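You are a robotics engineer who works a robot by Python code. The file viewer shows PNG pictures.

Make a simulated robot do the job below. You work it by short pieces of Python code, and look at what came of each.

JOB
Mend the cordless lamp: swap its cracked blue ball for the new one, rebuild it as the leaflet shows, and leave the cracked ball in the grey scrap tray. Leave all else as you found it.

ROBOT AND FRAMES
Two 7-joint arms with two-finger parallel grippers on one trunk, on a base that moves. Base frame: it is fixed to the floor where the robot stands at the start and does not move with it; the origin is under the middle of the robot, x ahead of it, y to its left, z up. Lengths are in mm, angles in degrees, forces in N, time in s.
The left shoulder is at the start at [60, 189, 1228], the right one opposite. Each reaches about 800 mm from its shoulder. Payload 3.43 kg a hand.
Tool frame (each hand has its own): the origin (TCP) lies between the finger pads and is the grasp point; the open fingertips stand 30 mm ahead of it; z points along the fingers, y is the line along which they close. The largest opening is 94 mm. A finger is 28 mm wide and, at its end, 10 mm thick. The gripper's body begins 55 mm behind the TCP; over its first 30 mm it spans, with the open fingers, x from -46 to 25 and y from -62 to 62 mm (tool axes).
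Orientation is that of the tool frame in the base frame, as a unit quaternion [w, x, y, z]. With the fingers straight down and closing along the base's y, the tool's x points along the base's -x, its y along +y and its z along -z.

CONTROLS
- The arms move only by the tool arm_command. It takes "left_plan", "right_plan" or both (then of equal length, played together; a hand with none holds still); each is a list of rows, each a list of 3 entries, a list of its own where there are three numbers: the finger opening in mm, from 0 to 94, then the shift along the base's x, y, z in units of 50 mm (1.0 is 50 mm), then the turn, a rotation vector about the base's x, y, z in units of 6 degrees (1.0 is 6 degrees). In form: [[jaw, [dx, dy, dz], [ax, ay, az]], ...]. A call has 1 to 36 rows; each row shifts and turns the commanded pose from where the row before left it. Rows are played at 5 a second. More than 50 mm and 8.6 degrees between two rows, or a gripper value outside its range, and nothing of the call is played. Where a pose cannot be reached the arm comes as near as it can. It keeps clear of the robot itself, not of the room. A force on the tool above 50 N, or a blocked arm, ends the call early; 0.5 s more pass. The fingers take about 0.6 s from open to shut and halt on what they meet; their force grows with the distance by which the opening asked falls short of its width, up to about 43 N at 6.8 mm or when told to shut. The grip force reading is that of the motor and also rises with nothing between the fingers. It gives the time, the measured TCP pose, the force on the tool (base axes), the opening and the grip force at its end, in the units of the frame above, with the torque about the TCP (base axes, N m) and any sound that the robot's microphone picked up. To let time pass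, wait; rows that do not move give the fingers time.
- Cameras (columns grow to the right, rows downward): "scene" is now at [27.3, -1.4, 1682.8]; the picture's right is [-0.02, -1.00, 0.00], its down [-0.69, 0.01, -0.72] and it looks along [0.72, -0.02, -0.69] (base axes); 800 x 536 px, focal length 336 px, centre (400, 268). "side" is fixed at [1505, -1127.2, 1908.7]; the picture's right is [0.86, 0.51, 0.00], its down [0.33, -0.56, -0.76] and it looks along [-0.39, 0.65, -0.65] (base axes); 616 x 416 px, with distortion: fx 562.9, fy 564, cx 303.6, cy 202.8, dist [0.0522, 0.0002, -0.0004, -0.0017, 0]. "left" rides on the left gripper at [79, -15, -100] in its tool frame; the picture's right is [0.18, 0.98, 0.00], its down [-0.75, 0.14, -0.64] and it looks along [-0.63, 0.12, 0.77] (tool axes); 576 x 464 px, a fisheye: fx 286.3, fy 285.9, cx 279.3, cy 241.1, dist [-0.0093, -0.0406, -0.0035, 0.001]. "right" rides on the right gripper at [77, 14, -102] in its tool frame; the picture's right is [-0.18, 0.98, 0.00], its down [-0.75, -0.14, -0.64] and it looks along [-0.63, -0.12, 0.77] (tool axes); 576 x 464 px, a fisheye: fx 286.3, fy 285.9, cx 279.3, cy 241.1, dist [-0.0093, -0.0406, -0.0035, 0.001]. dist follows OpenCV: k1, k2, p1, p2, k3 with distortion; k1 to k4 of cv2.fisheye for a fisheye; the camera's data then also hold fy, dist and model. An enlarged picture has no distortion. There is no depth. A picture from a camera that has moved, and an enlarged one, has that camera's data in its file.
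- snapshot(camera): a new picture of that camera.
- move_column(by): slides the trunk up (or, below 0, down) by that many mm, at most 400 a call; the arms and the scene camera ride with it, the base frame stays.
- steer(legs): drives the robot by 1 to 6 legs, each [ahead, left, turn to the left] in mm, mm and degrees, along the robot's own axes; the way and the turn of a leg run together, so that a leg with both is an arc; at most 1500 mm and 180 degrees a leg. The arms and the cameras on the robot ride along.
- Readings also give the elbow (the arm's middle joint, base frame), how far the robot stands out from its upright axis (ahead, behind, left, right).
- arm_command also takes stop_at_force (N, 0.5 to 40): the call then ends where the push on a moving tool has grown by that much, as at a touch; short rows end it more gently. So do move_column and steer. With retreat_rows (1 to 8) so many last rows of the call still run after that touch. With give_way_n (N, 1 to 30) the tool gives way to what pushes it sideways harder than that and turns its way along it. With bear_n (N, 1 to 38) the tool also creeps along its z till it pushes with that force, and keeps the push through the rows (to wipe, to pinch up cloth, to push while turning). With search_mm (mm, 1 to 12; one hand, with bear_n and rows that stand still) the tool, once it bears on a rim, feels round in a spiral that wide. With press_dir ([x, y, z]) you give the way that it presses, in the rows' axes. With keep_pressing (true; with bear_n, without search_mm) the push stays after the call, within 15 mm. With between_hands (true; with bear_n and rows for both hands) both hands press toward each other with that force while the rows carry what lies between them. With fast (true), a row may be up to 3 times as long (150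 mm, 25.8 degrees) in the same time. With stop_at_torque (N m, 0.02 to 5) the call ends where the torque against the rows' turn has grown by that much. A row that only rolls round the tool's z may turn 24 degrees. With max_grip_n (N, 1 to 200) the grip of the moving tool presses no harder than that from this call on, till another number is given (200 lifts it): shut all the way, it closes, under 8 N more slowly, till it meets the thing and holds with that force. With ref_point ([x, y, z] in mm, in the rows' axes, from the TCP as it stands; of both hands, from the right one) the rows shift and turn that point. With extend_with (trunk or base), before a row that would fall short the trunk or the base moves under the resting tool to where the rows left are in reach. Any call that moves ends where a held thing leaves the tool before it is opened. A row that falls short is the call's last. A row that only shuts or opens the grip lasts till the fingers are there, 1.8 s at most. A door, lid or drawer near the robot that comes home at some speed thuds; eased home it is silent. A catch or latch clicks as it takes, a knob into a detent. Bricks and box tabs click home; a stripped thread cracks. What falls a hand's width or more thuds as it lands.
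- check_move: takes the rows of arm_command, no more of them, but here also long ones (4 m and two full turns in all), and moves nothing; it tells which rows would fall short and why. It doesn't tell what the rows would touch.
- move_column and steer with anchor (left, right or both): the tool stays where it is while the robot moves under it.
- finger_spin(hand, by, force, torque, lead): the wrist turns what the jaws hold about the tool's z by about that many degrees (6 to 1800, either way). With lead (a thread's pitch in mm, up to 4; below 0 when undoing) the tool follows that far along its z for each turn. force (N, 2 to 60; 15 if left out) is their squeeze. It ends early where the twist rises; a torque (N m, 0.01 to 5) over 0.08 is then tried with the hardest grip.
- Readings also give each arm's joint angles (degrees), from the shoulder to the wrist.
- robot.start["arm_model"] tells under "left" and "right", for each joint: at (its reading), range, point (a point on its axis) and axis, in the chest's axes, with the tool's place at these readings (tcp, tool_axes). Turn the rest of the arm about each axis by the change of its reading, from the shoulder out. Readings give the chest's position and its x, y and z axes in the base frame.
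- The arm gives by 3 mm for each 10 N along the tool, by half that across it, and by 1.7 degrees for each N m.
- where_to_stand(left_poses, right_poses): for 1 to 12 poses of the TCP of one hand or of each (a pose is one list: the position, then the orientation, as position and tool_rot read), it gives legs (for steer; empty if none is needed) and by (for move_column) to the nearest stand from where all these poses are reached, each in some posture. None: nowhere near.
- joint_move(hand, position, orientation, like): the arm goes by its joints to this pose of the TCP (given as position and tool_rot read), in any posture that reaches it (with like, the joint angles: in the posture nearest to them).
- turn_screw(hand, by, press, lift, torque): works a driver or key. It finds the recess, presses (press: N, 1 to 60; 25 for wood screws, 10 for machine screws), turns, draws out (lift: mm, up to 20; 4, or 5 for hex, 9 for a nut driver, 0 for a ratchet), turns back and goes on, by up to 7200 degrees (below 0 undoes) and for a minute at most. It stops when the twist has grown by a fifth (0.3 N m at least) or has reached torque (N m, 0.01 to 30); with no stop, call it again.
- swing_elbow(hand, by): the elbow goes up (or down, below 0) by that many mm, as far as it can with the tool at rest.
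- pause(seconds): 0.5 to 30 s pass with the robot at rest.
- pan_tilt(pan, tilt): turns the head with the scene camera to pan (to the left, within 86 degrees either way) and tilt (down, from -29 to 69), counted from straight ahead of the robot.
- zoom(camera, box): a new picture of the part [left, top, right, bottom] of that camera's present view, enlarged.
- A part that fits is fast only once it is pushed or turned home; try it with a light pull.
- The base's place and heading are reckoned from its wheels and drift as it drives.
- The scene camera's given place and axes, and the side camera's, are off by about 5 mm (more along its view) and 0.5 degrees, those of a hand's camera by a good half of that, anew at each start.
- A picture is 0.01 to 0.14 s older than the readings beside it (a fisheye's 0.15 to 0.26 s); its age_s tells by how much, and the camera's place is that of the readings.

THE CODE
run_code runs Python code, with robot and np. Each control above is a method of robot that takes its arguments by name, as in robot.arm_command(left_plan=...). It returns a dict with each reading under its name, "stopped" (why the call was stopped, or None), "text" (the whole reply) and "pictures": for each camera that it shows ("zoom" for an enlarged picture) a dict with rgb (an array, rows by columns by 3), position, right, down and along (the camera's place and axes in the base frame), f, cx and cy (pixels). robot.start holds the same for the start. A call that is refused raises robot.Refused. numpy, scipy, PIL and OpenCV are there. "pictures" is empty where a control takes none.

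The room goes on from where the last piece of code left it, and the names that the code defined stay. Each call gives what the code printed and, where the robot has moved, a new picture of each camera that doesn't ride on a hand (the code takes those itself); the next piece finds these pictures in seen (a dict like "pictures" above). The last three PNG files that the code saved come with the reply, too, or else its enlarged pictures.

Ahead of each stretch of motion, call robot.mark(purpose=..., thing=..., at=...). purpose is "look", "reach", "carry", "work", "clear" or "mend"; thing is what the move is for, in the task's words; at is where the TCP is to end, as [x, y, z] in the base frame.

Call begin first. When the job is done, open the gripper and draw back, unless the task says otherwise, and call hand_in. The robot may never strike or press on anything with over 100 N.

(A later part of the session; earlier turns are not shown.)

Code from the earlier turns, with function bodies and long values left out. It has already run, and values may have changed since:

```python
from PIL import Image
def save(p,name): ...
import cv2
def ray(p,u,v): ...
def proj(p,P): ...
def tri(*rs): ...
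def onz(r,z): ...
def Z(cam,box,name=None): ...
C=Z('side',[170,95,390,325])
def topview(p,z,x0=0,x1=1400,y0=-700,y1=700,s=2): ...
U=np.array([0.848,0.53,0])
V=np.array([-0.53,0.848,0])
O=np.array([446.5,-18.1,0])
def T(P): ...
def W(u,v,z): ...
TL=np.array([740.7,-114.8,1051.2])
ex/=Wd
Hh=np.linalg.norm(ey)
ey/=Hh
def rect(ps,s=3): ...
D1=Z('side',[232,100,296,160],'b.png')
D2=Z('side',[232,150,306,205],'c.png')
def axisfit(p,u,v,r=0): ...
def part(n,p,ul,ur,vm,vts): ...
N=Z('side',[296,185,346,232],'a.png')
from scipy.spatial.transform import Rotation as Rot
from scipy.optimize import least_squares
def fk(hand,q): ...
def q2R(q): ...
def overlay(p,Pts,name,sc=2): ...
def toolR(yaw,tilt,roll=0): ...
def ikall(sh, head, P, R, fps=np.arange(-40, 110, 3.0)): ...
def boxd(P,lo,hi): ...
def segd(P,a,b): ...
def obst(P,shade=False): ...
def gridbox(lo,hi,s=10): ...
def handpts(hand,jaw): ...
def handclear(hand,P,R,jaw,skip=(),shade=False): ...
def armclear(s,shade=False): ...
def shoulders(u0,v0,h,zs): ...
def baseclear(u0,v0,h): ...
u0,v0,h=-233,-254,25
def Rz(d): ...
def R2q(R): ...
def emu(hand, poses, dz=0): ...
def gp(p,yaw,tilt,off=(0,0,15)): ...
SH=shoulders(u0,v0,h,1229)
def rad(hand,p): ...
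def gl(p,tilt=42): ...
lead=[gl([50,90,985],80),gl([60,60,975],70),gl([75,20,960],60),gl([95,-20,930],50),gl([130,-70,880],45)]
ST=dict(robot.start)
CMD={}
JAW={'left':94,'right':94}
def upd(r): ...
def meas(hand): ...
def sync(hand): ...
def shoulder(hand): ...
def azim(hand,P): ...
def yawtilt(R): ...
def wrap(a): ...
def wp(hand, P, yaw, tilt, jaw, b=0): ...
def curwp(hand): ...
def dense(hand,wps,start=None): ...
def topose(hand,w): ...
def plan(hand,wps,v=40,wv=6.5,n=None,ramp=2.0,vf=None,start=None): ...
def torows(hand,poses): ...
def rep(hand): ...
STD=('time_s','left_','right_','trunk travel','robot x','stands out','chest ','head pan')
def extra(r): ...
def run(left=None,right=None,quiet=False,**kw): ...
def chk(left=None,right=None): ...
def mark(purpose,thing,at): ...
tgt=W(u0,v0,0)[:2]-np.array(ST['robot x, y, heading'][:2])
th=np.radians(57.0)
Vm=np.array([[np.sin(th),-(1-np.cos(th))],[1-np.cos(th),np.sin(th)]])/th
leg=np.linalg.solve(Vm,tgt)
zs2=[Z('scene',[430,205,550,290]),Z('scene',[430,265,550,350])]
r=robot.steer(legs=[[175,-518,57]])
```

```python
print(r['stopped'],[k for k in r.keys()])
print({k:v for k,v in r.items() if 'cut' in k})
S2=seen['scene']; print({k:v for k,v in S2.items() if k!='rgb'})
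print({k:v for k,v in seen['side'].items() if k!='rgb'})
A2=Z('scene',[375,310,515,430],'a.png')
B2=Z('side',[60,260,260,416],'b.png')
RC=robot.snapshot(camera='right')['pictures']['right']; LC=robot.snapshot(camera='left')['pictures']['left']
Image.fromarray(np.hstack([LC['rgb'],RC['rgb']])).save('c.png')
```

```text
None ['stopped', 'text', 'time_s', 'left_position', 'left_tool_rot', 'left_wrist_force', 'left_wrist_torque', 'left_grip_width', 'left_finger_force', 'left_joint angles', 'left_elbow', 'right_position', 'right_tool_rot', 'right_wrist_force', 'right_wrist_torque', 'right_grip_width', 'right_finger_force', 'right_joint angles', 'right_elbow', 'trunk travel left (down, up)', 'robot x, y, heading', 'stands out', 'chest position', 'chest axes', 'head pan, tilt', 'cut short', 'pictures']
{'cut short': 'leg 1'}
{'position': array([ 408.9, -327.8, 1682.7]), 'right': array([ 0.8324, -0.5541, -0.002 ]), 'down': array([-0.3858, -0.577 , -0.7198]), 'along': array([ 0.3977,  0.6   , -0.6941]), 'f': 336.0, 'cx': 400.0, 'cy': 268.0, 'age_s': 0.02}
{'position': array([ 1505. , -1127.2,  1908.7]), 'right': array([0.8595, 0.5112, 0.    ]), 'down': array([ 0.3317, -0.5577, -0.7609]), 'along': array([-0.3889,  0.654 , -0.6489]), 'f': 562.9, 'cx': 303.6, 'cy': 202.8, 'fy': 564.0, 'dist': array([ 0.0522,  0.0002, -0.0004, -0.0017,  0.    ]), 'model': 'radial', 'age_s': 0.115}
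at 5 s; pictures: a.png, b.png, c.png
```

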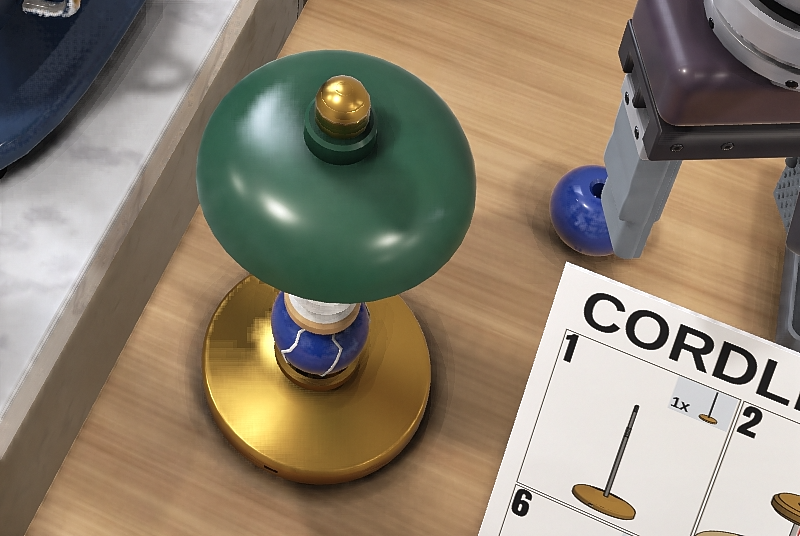

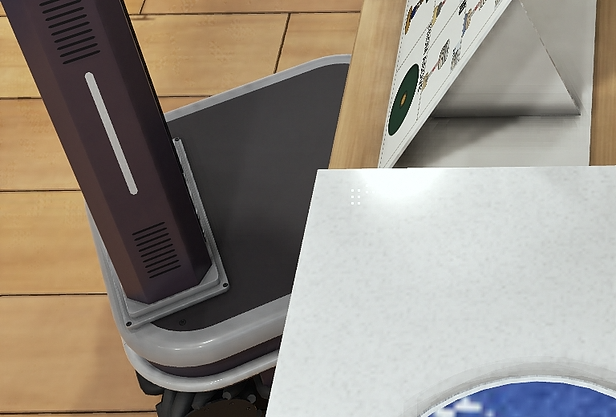

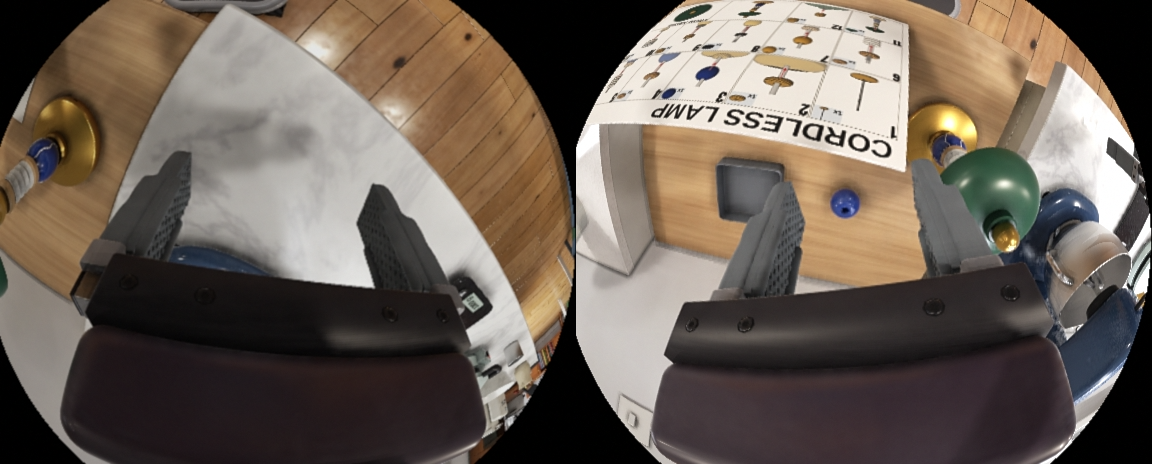

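```python
SZ={'scene':(800,536),'side':(616,416),'left':(576,464),'right':(576,464)}
def snap(cam): return robot.snapshot(camera=cam)['pictures'][cam]
def look(cam,P,half,base=None):
    b=snap(cam) if base is None else base
    u,v=proj(b,P)[0]; d=np.linalg.norm(np.array(P)-b['position']); r=max(half/d*b['f'],8)
    w,h_=SZ[cam]; box=[max(0,u-r),max(0,v-r),min(w,u+r),min(h_,v+r)]
    p=robot.zoom(camera=cam,box=[int(round(x)) for x in box])['pictures']['zoom']; p['cam']=cam
    p['tool']=meas(cam) if cam in('left','right') else None
    return p
def tile(p,pts=None,label='',size=None,grid=50,col=(255,0,0)):
    im=p['rgb'].copy(); h_,w=im.shape[:2]
    for x in range(0,w,grid):
        cv2.line(im,(x,0),(x,6),(255,255,0),1)
        if x%100==0: cv2.putText(im,str(x),(x+2,16),0,0.35,(255,0,255))
    for y in range(0,h_,grid):
        cv2.line(im,(0,y),(6,y),(255,255,0),1)
        if y%100==0: cv2.putText(im,str(y),(8,y+4),0,0.35,(255,0,255))
    if pts is not None and len(pts):
        for u,v in proj(p,pts):
            if np.isfinite(u) and abs(u)<5000 and abs(v)<5000: cv2.circle(im,(int(round(u*16)),int(round(v*16))),20,col,-1,cv2.LINE_AA,4)
    cv2.putText(im,label,(30,h_-8),0,0.5,(255,0,255))
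    return im
def mosaic(ims,name,cols=2,cw=None,ch=None):
    cw=cw or int(np.ceil(max(i.shape[1] for i in ims)/100)*100); ch=ch or int(np.ceil(max(i.shape[0] for i in ims)/100)*100)
    rows=-(-len(ims)//cols); out=np.zeros((rows*ch,cols*cw,3),np.uint8)
    for k,i in enumerate(ims):
        i=i[:ch,:cw]; out[k//cols*ch:k//cols*ch+i.shape[0],k%cols*cw:k%cols*cw+i.shape[1]]=i
    Image.fromarray(out).save(name); return cw,ch
def tips(hand,zs=(30,),ys=(0,10)):
    P,R=meas(hand); w=ST[hand+'_grip_width']/2
    return np.array([P+R@np.array([x,s*(w+y),z]) for s in(-1,1) for x in(-14,14) for y in ys for z in zs])
bs={c:snap(c) for c in SZ}
K={}
K['sR']=look('scene',tips('right').mean(0),60,bs['scene']); K['sL']=look('scene',tips('left').mean(0),80,bs['scene'])
K['dR']=look('side',tips('right').mean(0),60,bs['side']); K['dL']=look('side',tips('left').mean(0),80,bs['side'])
print(mosaic([tile(K['sR'],tips('right')),tile(K['sL'],tips('left')),tile(K['dR'],tips('right')),tile(K['dL'],tips('left'))],'a.png'))
K['rR']=look('right',tips('right').mean(0),50,bs['right']); K['lL']=look('left',tips('left').mean(0),65,bs['left'])
print(mosaic([tile(K['rR'],tips('right')),tile(K['lL'],tips('left'))],'b.png'))
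```

```text
(800, 600)
(600, 600)
at 5 s; pictures: a.png, b.png
```

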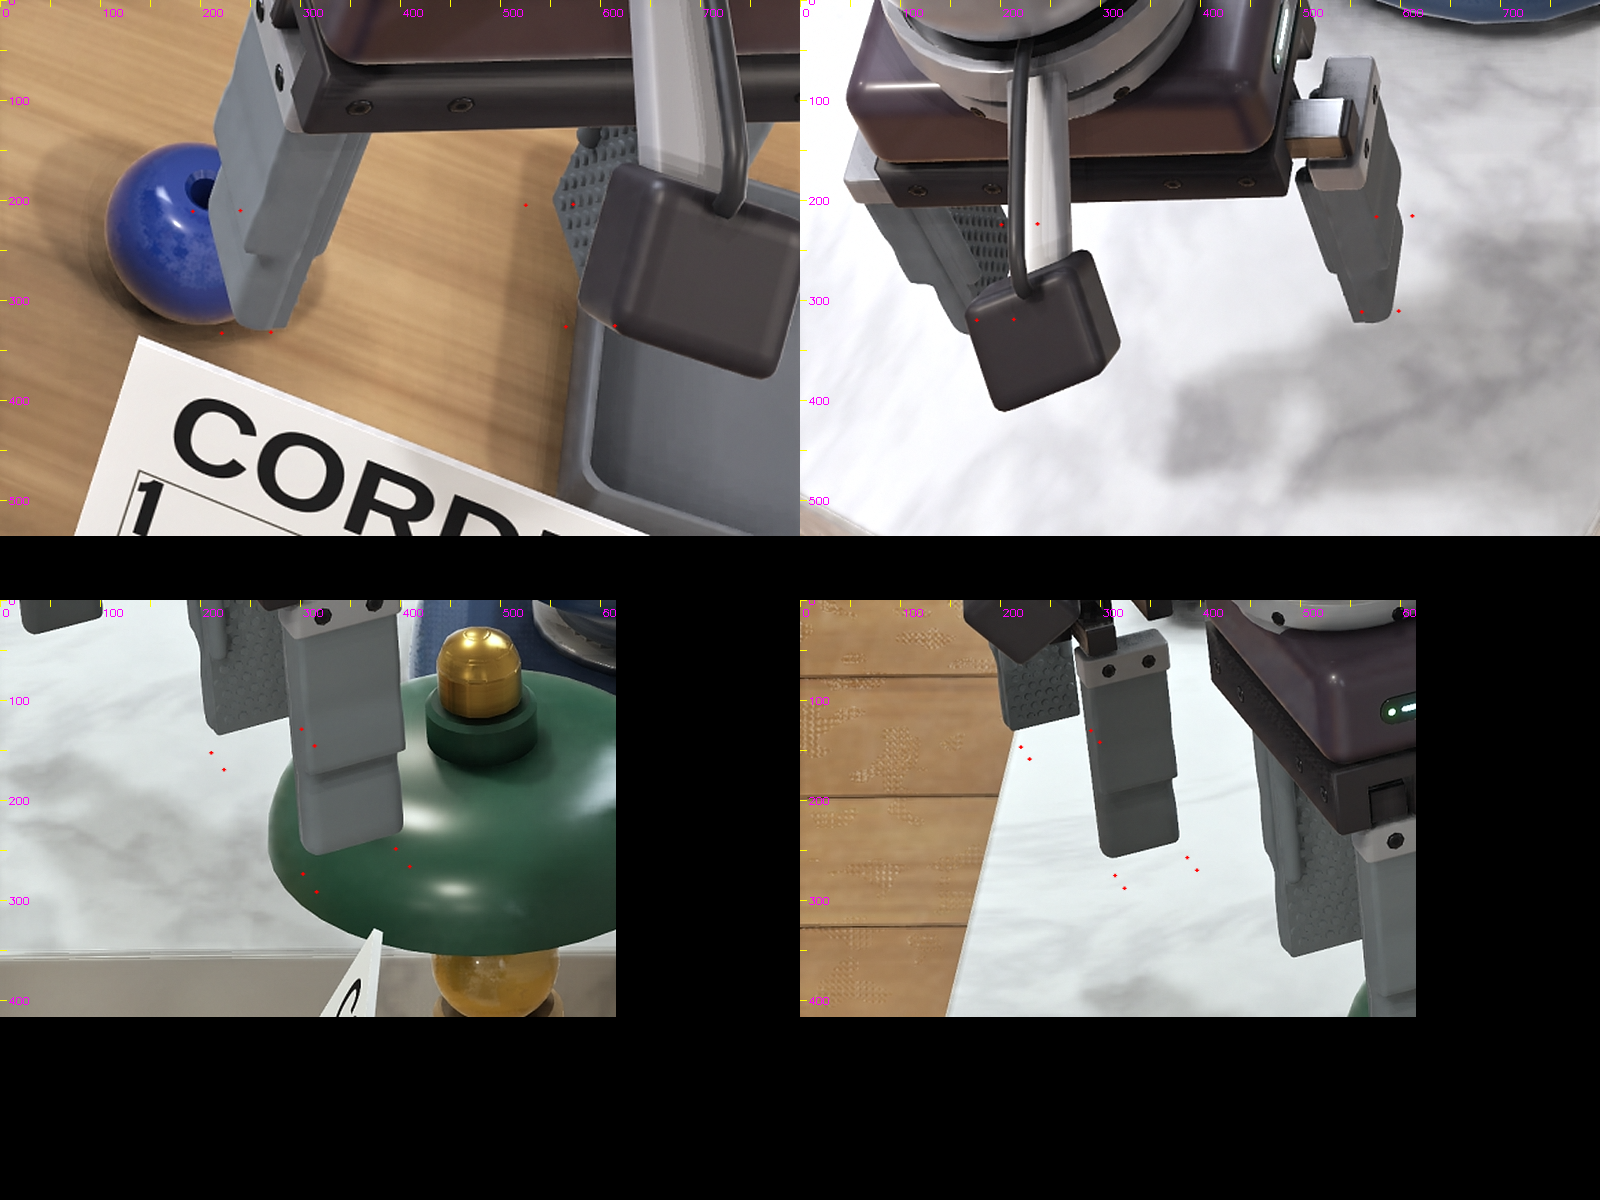

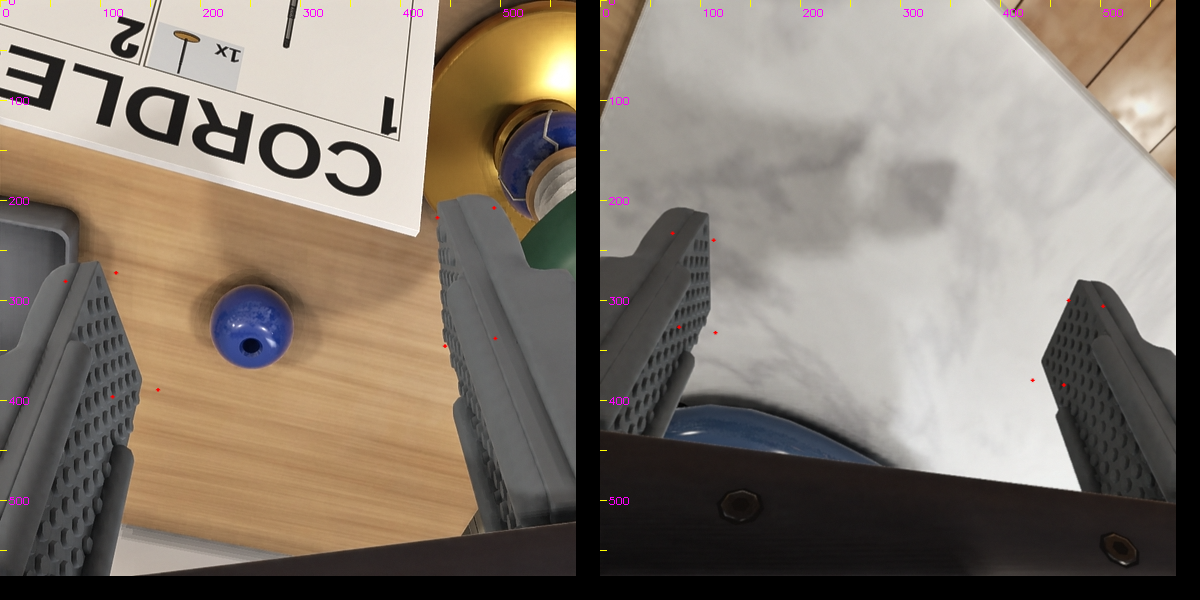

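```python
FIN=np.array([698.5,2.8,1068]); 
for c in('scene','side','right'): K['fin'+c]=look(c,FIN-[0,0,8],30,bs[c])
for c in('scene','left','right'): K['cb'+c]=look(c,[698.5,2.8,835],80,bs[c])
print(mosaic([tile(K['finscene']),tile(K['finside']),tile(K['finright']),tile(K['cbleft'])],'a.png'))
BL=TL+ey*Hh
for c in('scene','right'): K['bl'+c]=look(c,BL+ex*20-ey*20,50,bs[c])
CC=W(-30,23,863)
for c in('scene','left'): K['cc'+c]=look(c,CC,30,bs[c])
print(mosaic([tile(K['blscene']),tile(K['blright']),tile(K['ccscene']),tile(K['ccleft'])],'b.png'))
K['ccside']=look('side',CC,30,bs['side'])
print(mosaic([tile(K['cbscene']),tile(K['cbright']),tile(K['ccside'])],'c.png'))
```

```text
(800, 600)
(800, 600)
(800, 600)
at 5 s; pictures: a.png, b.png, c.png
```

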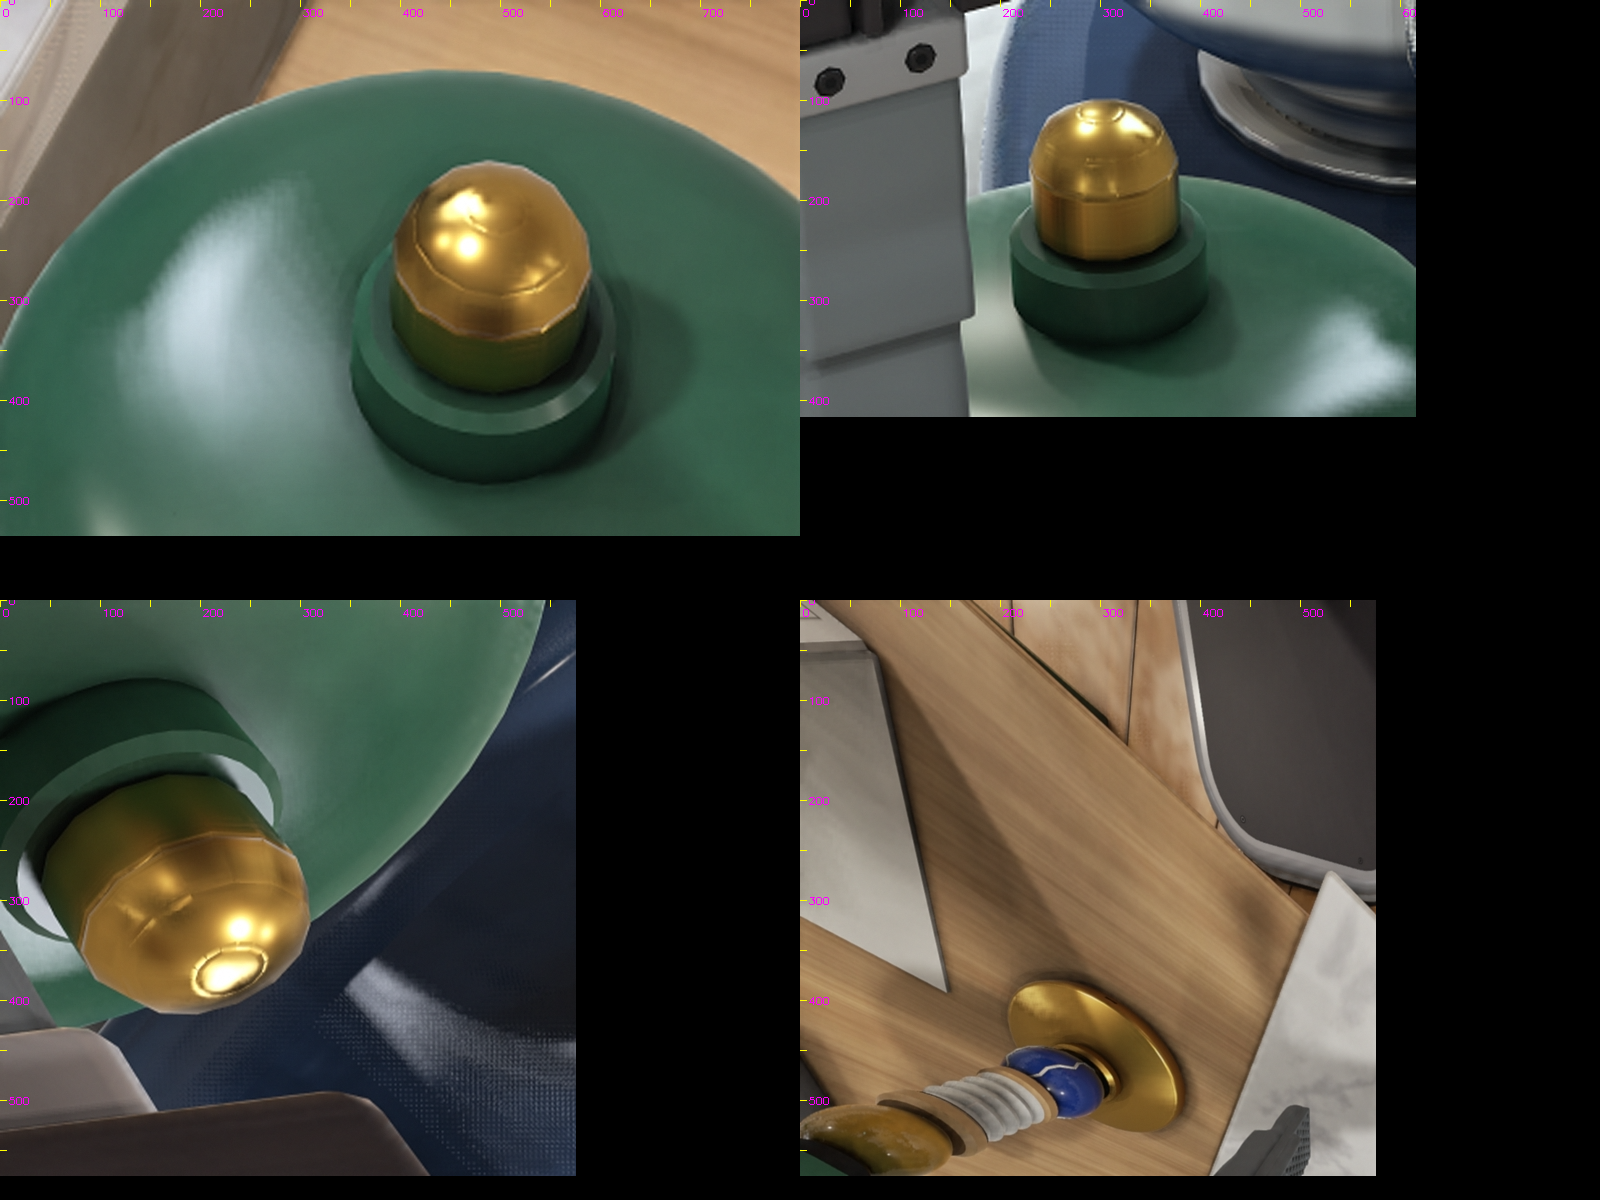

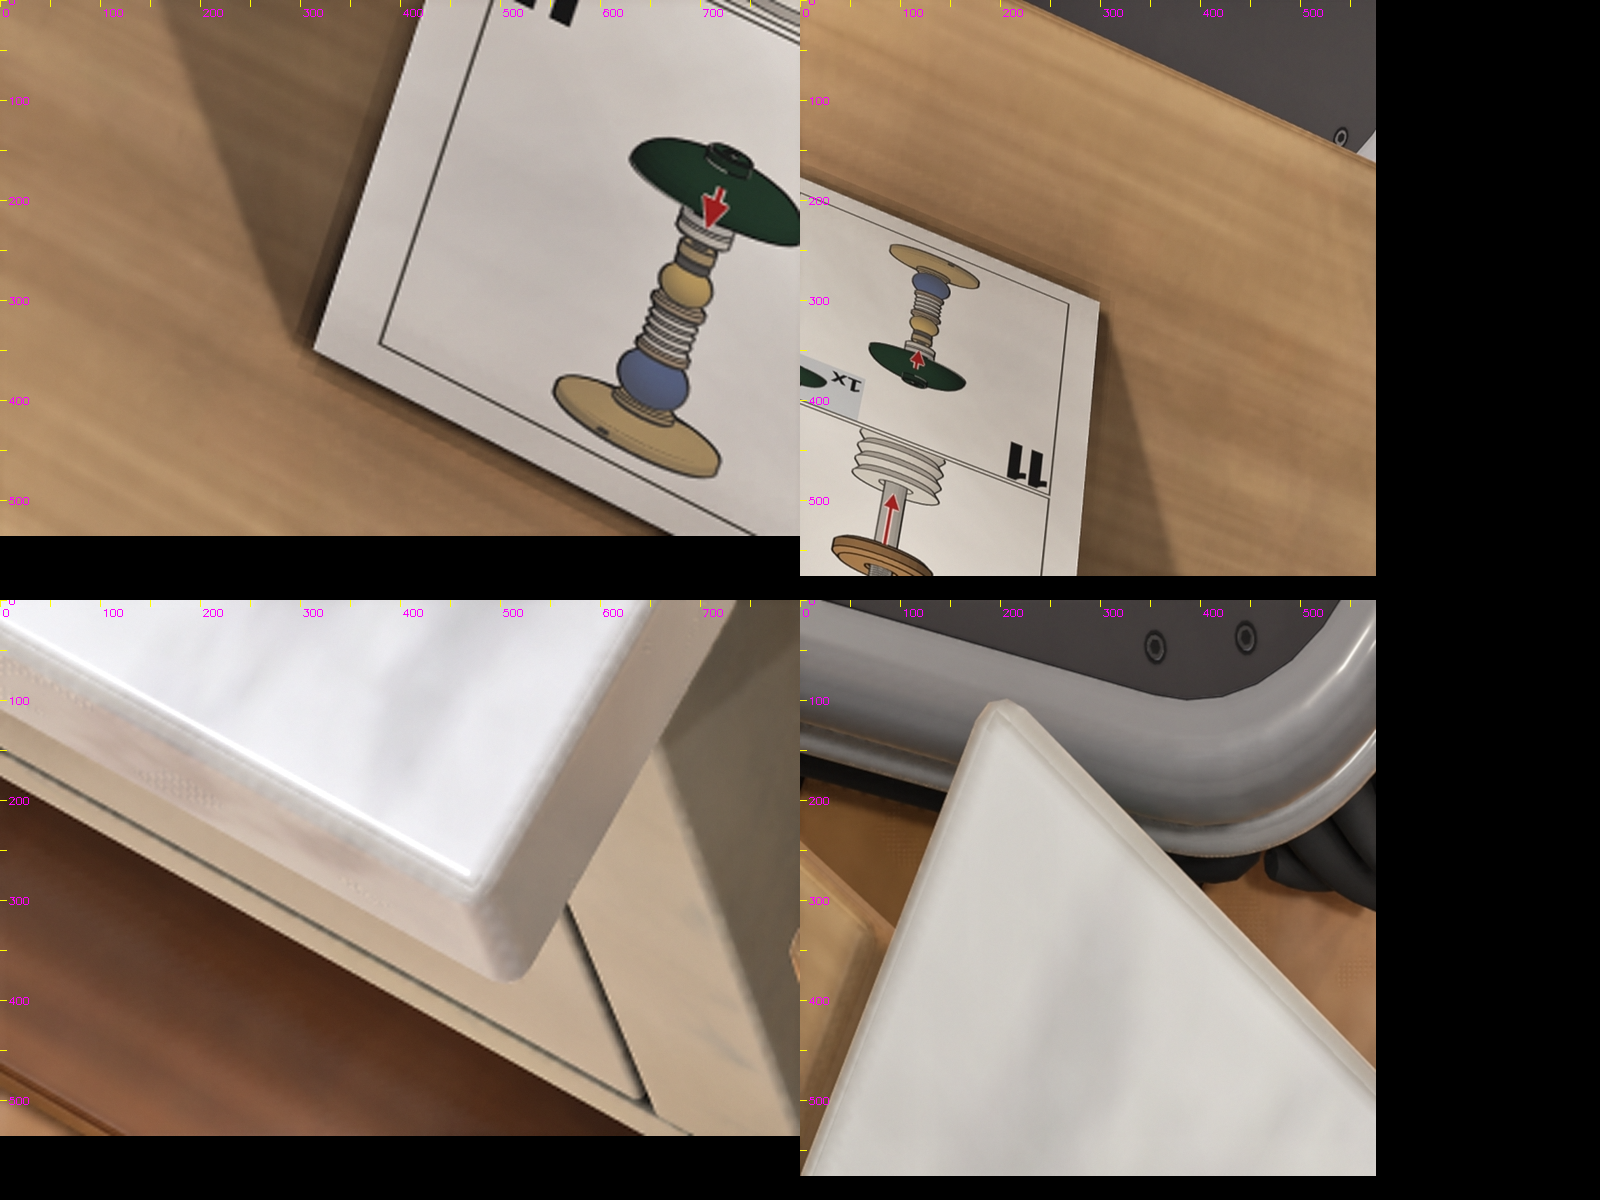

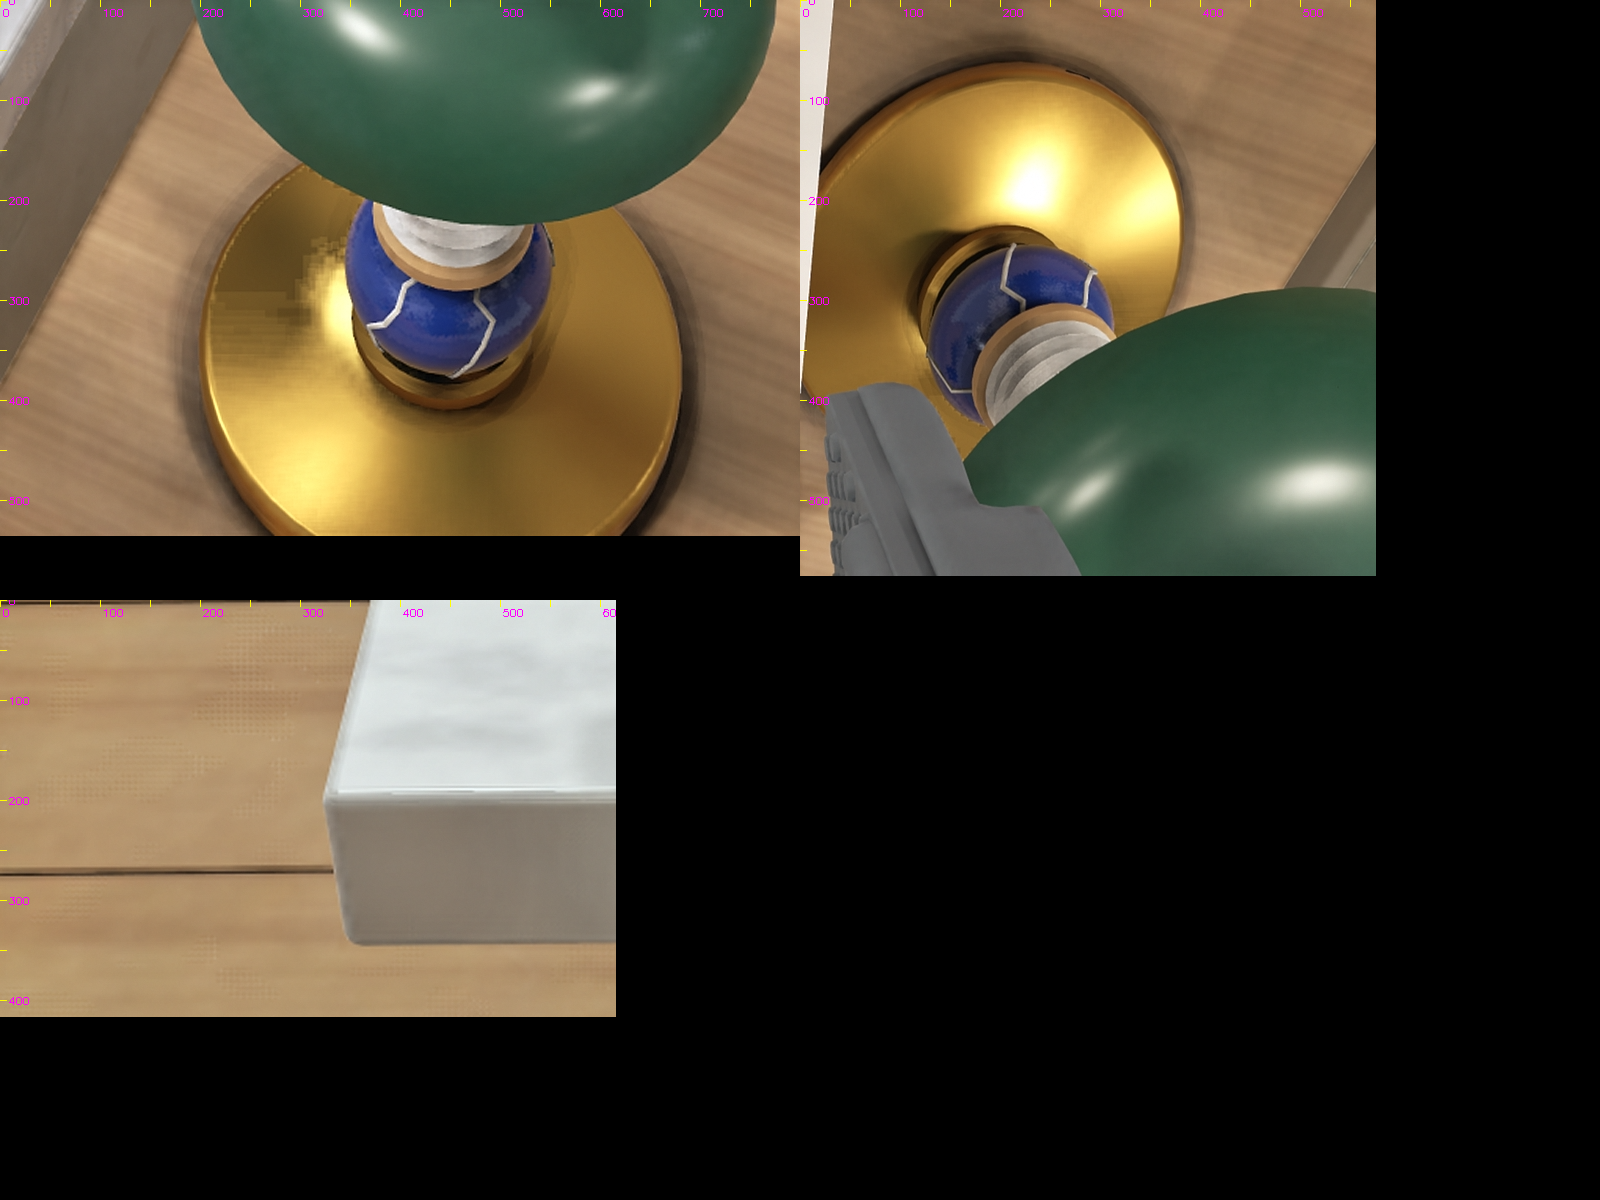

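```python
for p_ in(C,D1,D2,N): p_['cam']='side'; p_['tool']=None
CAL={c:np.zeros(6) for c in SZ}
def cor(p,cal=None):
    c=(cal or CAL)[p['cam']]; A_=np.stack([p['right'],p['down'],p['along']],1)
    A2_=A_@Rot.from_rotvec(np.radians(c[3:])).as_matrix()
    q=dict(p); q['position']=np.array(p['position'])+A_@c[:3]; q['right'],q['down'],q['along']=A2_.T; return q
def pproj(p,P):
    d=np.array(P)-p['position']; z=d@p['along']; return np.array([p['cx']+p['f']*(d@p['right'])/z,p['cy']+p['f']*(d@p['down'])/z]),z
OBS=[];FOBS=[]
def ob(name,p,u,v,s=0.5): OBS.append((name,p,u,v,s))
def fob(hand,p,u,v,x,side,outer,s=0.7): FOBS.append((meas(hand),ST[hand+'_grip_width'],p,u,v,x,side,outer,s))
ob('ftop',K['finscene'],495,207,1);ob('ftop',K['finside'],302,112);ob('ftop',K['finright'],230,372)
ob('fring',K['finscene'],492,259);ob('fring',K['finside'],304,160)
ob('TL',K['sR'],138,338);ob('TL',K['rR'],417,233);ob('TL',K['dR'],376,329)
ob('gBL',K['blscene'],380,343);ob('gBL',K['blright'],268,304);ob('BL',K['blscene'],313,348);ob('BL',K['blright'],299,302)
ob('gTL',K['sR'],138,471);ob('gTL',K['rR'],399,140)
ob('cc',K['ccscene'],474,279,1);ob('cc',K['ccleft'],198,112,1);ob('cc',K['ccside'],338,192,1)
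ob('sheet',K['cbleft'],149,392,1.5);ob('sheet',C,290,216,1.5)
ob('nb',K['sR'],196,233,1);ob('nb',K['rR'],252,326);ob('nb',N,314,214)
ob('cb',K['cbscene'],449,272,1);ob('cb',K['cbleft'],253,482,1.5);ob('cb',K['cbright'],221,336,1);ob('cb',D2,287.5,177,1)
ob('crk',K['cbscene'],493,322);ob('crk',K['cbright'],203,287)
fob('right',K['sR'],237,329,14,1,1);fob('right',K['sR'],287,328,14,1,0);fob('right',K['sR'],207,212,-14,1,1);fob('right',K['sR'],553,200,-14,-1,0)
fob('left',K['sL'],553,322,14,-1,0);fob('left',K['sL'],590,321,14,-1,1);fob('left',K['sL'],603,226,-14,-1,1);fob('left',K['sL'],166,333,14,1,1,1.5)
fob('right',K['dR'],314,256,14,-1,1);fob('right',K['dR'],404,231,-14,-1,1);fob('right',K['dR'],217,136,14,1,0)
fob('left',K['dL'],311,258,14,-1,1);fob('left',K['dL'],380,239,-14,-1,1);fob('left',K['dL'],213,131,14,1,0);fob('left',K['dL'],280,114,-14,1,0)
fob('right',K['rR'],98,262,14,-1,0);fob('right',K['rR'],141,380,-14,-1,0);fob('right',K['rR'],438,203,14,1,0);fob('right',K['rR'],444,340,-14,1,0)
fob('left',K['lL'],109,212,14,-1,0);fob('left',K['lL'],109,308,-14,-1,0);fob('left',K['lL'],479,280,14,1,0);fob('left',K['lL'],442,362,-14,1,0)
def bundle(verbose=True):
    global CAL,PT,FG
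    names=sorted({o[0] for o in OBS}); cams=list(SZ)
    X0=[tri(*[ray(cor(o[1]),o[2],o[3]) for o in OBS if o[0]==n])[0] for n in names]
    sig={'scene':[5,5,7,.5,.5,.5],'side':[12,12,12,.8,.8,.8],'left':[3,3,3,.3,.3,.3],'right':[3,3,3,.3,.3,.3]}
    def res(x,lab=False):
        cal={c:x[6*i:6*i+6] for i,c in enumerate(cams)}; g=x[24:28]; X=x[28:].reshape(-1,3); r=[]; ls=[]
        for n,p,u,v,s in OBS:
            uv,z=pproj(cor(p,cal),X[names.index(n)]); e=(uv-[u,v])*z/p['f']; r+=list(e/s); ls.append((n,p['cam'],e.round(1).tolist()))
        for (P,R),w,p,u,v,xx,side,outer,s in FOBS:
            uv,z=pproj(cor(p,cal),P+R@np.array([xx/14*(14+g[2]),side*(w/2+g[0]+outer*(10+g[1])),30+g[3]])); e=(uv-[u,v])*z/p['f']; r+=list(e/s); ls.append(('tip',p['cam'],e.round(1).tolist()))
        for c in cams: r+=list(cal[c]/sig[c])
        r+=list(g/[2,2,1,1.5])
        return ls if lab else np.array(r)
    s=least_squares(res,np.r_[np.concatenate([CAL[c] for c in cams]),np.zeros(4),np.ravel(X0)],loss='soft_l1',f_scale=2)
    CAL={c:s.x[6*i:6*i+6] for i,c in enumerate(cams)}; FG=s.x[24:28]; PT={n:s.x[28+3*i:31+3*i] for i,n in enumerate(names)}
    cov=np.linalg.inv(s.jac.T@s.jac); sd=np.sqrt(np.diag(cov))
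    if verbose:
        print({c:CAL[c].round(2).tolist() for c in cams},FG.round(1))
        for i,n in enumerate(names): print(n,PT[n].round(1),sd[28+3*i:31+3*i].round(1),T(PT[n]))
        print([l for l in res(s.x,True) if np.abs(l[2]).max()>0.9])
bundle()
```

```text
{'scene': [0.16, 4.47, 10.46, 0.24, 0.05, 0.25], 'side': [-9.81, 4.3, -2.29, -0.21, 0.42, 0.33], 'left': [-1.1, 5.41, 4.5, -0.12, 0.1, 0.05], 'right': [1.97, 1.56, 3.67, 0.12, -0.05, -0.1]} [ 0.6 -0.6 -0.4 -1. ]
BL [ 618.5 -198.6  783.8] [1. 1. 3.] [  50.2 -244.2  783.8]
TL [ 746.8 -122.  1046.5] [0.5 0.6 1.6] [ 199.6 -247.3 1046.5]
cb [707.2  -4.9 844.1] [1.  1.1 2. ] [ 228.1 -127.   844.1]
cc [421.1 -15.9 859.8] [0.8 0.8 1.9] [-20.4  15.3 859.8]
crk [703.1 -28.9 857.5] [1.  1.3 2.8] [ 211.9 -145.2  857.5]
fring [ 707.    -4.5 1065.6] [0.5 0.7 1.6] [ 228.1 -126.5 1065.6]
ftop [ 707.5   -4.4 1075.9] [0.6 1.  1.7] [ 228.6 -126.7 1075.9]
gBL [ 626.3 -204.7  789.6] [1. 1. 3.] [  53.6 -253.5  789.6]
gTL [ 738.3 -137.  1017.6] [0.9 0.9 2.6] [ 184.4 -255.5 1017.6]
nb [915.9 -27.6 807.1] [1.4 1.5 2.5] [ 393.  -256.8  807.1]
sheet [781.4 -98.9 782.4] [1.9 1.7 2.5] [ 241.2 -246.1  782.4]
[('tip', 'scene', [-1.4, -0.3])]
at 5 s; pictures: none, as the robot has not moved
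```

```python
O=O+3.1*U-10.3*V
AX=np.array([707.1,-4.5]); print(T([*AX,0]))
RT=np.stack([U,V,[0,0,1]],1)
def clear(hand,poses,skip=(),shade=False):
    out=[]
    for P,R,j in poses: out.append(handclear(hand,RT.T@(P-O)+[0,0,4],RT.T@R,j,skip,shade))
    return out
def er(hand,P=None): a=np.radians(azim(hand,AX if P is None else P)); return np.array([np.cos(a),np.sin(a),0])
def ax(z): return np.array([*AX,z])
Lp=ax(801+31.1)-er('left')*(55+11.3)
pl=plan('left',[wp('left',W(85,-10,965),None,58,20,70),wp('left',Lp+[0,0,30]-er('left')*12,None,45,0,25),wp('left',Lp+[0,0,6],None,45,0)],v=30,wv=5)
pr=plan('right',[wp('right',ax(1150)-er('right')*25,None,90,48,25),wp('right',ax(1118),None,90,48)],n=len(pl))
print(len(pl),clear('left',pl,shade=True),clear('right',pr,shade=True)); print(chk(pl,pr))
```

```text
[ 225.1 -116.3    0. ]
15 [(64.7, 'mixer'), (64.0, 'mixer'), (68.4, 'mixer'), (74.0, 'mixer'), (78.2, 'mixer'), (78.5, 'mixer'), (74.8, 'counter'), (65.6, 'counter'), (58.0, 'counter'), (54.5, 'shade'), (44.0, 'shade'), (45.5, 'shade'), (32.6, 'lbase'), (11.2, 'lbase'), (1.0, 'lbase')] [(82.1, 'leaflet'), (81.3, 'leaflet'), (80.3, 'leaflet'), (79.3, 'leaflet'), (78.4, 'leaflet'), (77.4, 'leaflet'), (77.1, 'leaflet'), (73.1, 'rod'), (66.8, 'rod'), (61.6, 'rod'), (56.7, 'rod'), (50.0, 'rod'), (41.8, 'rod'), (33.6, 'rod'), (30.5, 'rod')]
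left hand would fall short: row 8, 9, 10, 12, 14 (row 8: joint 2, 5 at its end (1 is at the shoulder); short by 21.0 mm and 5.0 degrees; another posture of the arm reaches the last pose; with extend_with the robot looks for a place from which the rows are in reach)
at 5 s; pictures: scene, side
```

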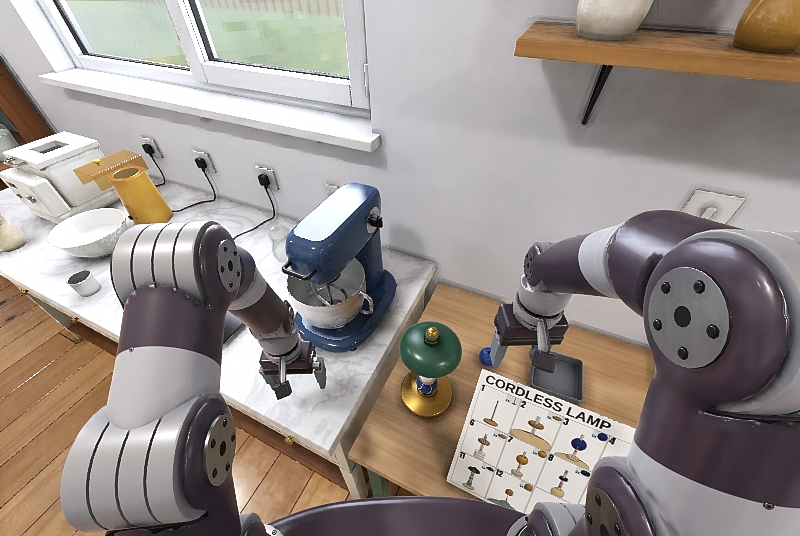

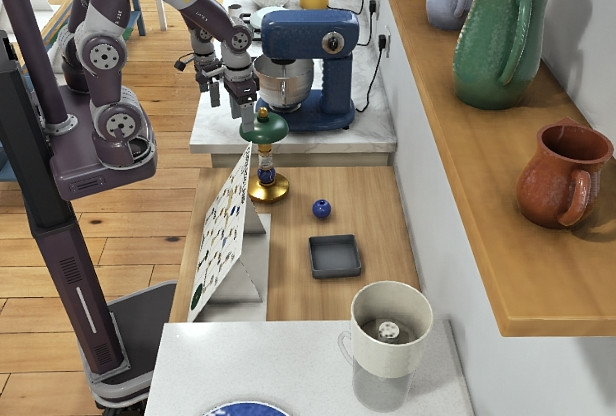

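```python
pl=plan('left',[wp('left',W(52,85,990),None,87,80,10),wp('left',W(90,-15,960),None,58,20,70),wp('left',Lp+[0,0,30]-er('left')*12,None,45,0,25),wp('left',Lp+[0,0,6],None,45,0)],v=30,wv=5)
pr=plan('right',[wp('right',ax(1150)-er('right')*25,None,90,48,25),wp('right',ax(1118),None,90,48)],n=len(pl))
t=chk(pl,pr); print(len(pl),t)
if 'every row' in t:
    mark('reach','foot of the lamp (left) and cap nut (right)',Lp)
    r=run(pl,pr)
    for c in SZ: bs[c]=snap(c)
    Q={c:look(c,ax(1075),45,bs[c]) for c in('scene','side','right')}
    Q['left']=look('left',Lp+er('left')*20-[0,0,25],50,bs['left'])
    mosaic([tile(cor(Q[c]),np.vstack([tips('right'),tips('left'),ax(1076),ax(1065.6)])) for c in Q],'a.png')
```

```text
15 every row is in reach
  >> None ["left joints allow a turn about the tool's z of: [170.0, -170.0]", "right joints allow a turn about the tool's z of: [170.0, -170.0]"]
L pos [644.8 -31.1 838. ] err [-1.6 -0.  -0.1] [ 0.1  0.1 -0.1] yaw 23.5 tilt 45.1 F [-0.8, 0.5, -0.2] T [0.01, -0.01, -0.02] w 0.0 33.8 q [-34.0, 49.0, 55.0, 82.0, 1.0, -51.0, -0.0]
R pos [ 705.9   -6.8 1117. ] err [-1.2 -2.3 -1. ] [-0.  -0.3 -0.1] yaw 72.6 tilt 90.0 F [-0.1, 0.0, 0.4] T [-0.02, -0.01, 0.01] w 48.8 0.1 q [-15.0, 26.0, 8.0, 98.0, -0.0, 48.0, 0.0]
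at 9 s; pictures: scene, side, a.png
```

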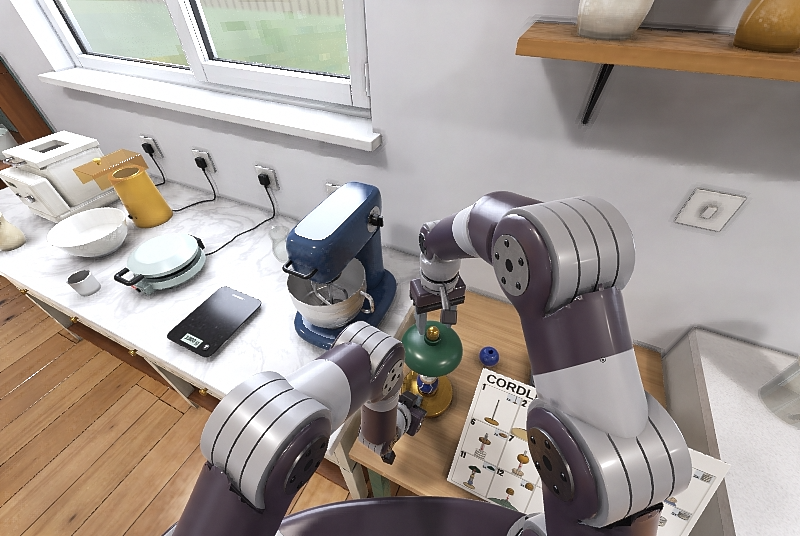

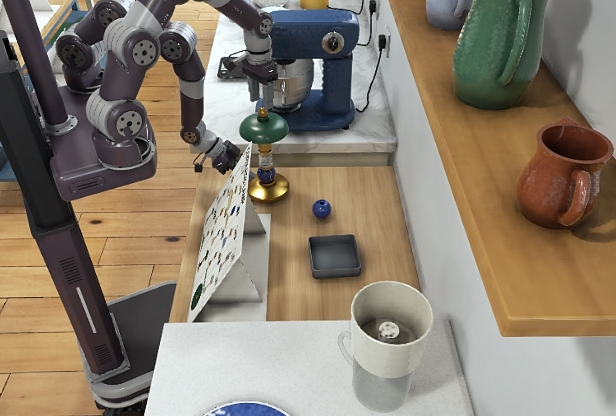

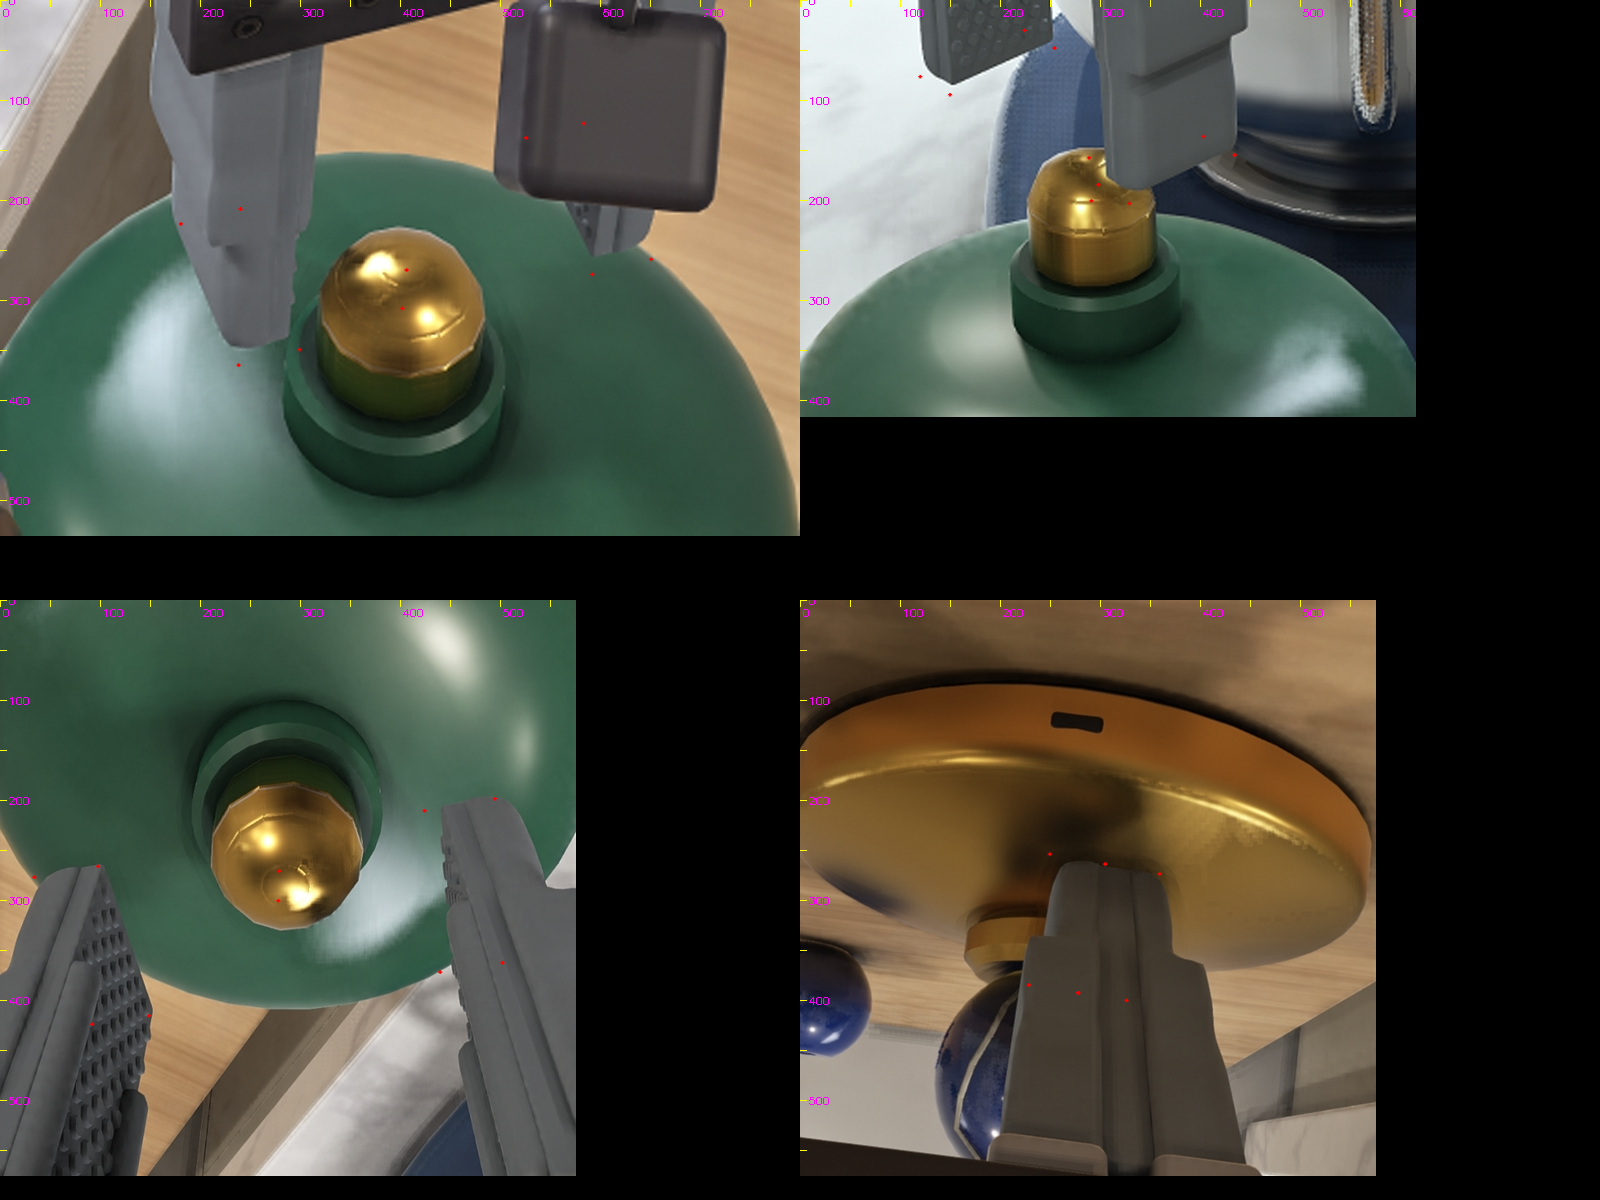

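```python
r=robot.snapshot(camera='right'); print(r['text'])
for c in SZ: bs[c]=snap(c)
Q={c:look(c,ax(1075),45,bs[c]) for c in('scene','side','right')}
mosaic([tile(cor(Q[c]),np.vstack([tips('right'),tips('left'),ax(1076),ax(1065.6)])) for c in Q],'a.png')
print(Q['right']['position'],Q['right']['age_s'],Q['scene']['position'],ST['chest position'],ST['chest axes'],ST['robot x, y, heading'])
```

```text
taken
[ 668.2  -76.4 1217.1] 0.172 [ 405.1 -327.3 1680.7] [389.9, -348.1, 1225.0] [[0.5368, 0.8437, -0.0017], [-0.8437, 0.5368, 0.0003], [0.0012, 0.0012, 1.0]] [384.9, -346.6, 57.2]
at 9 s; pictures: a.png
```

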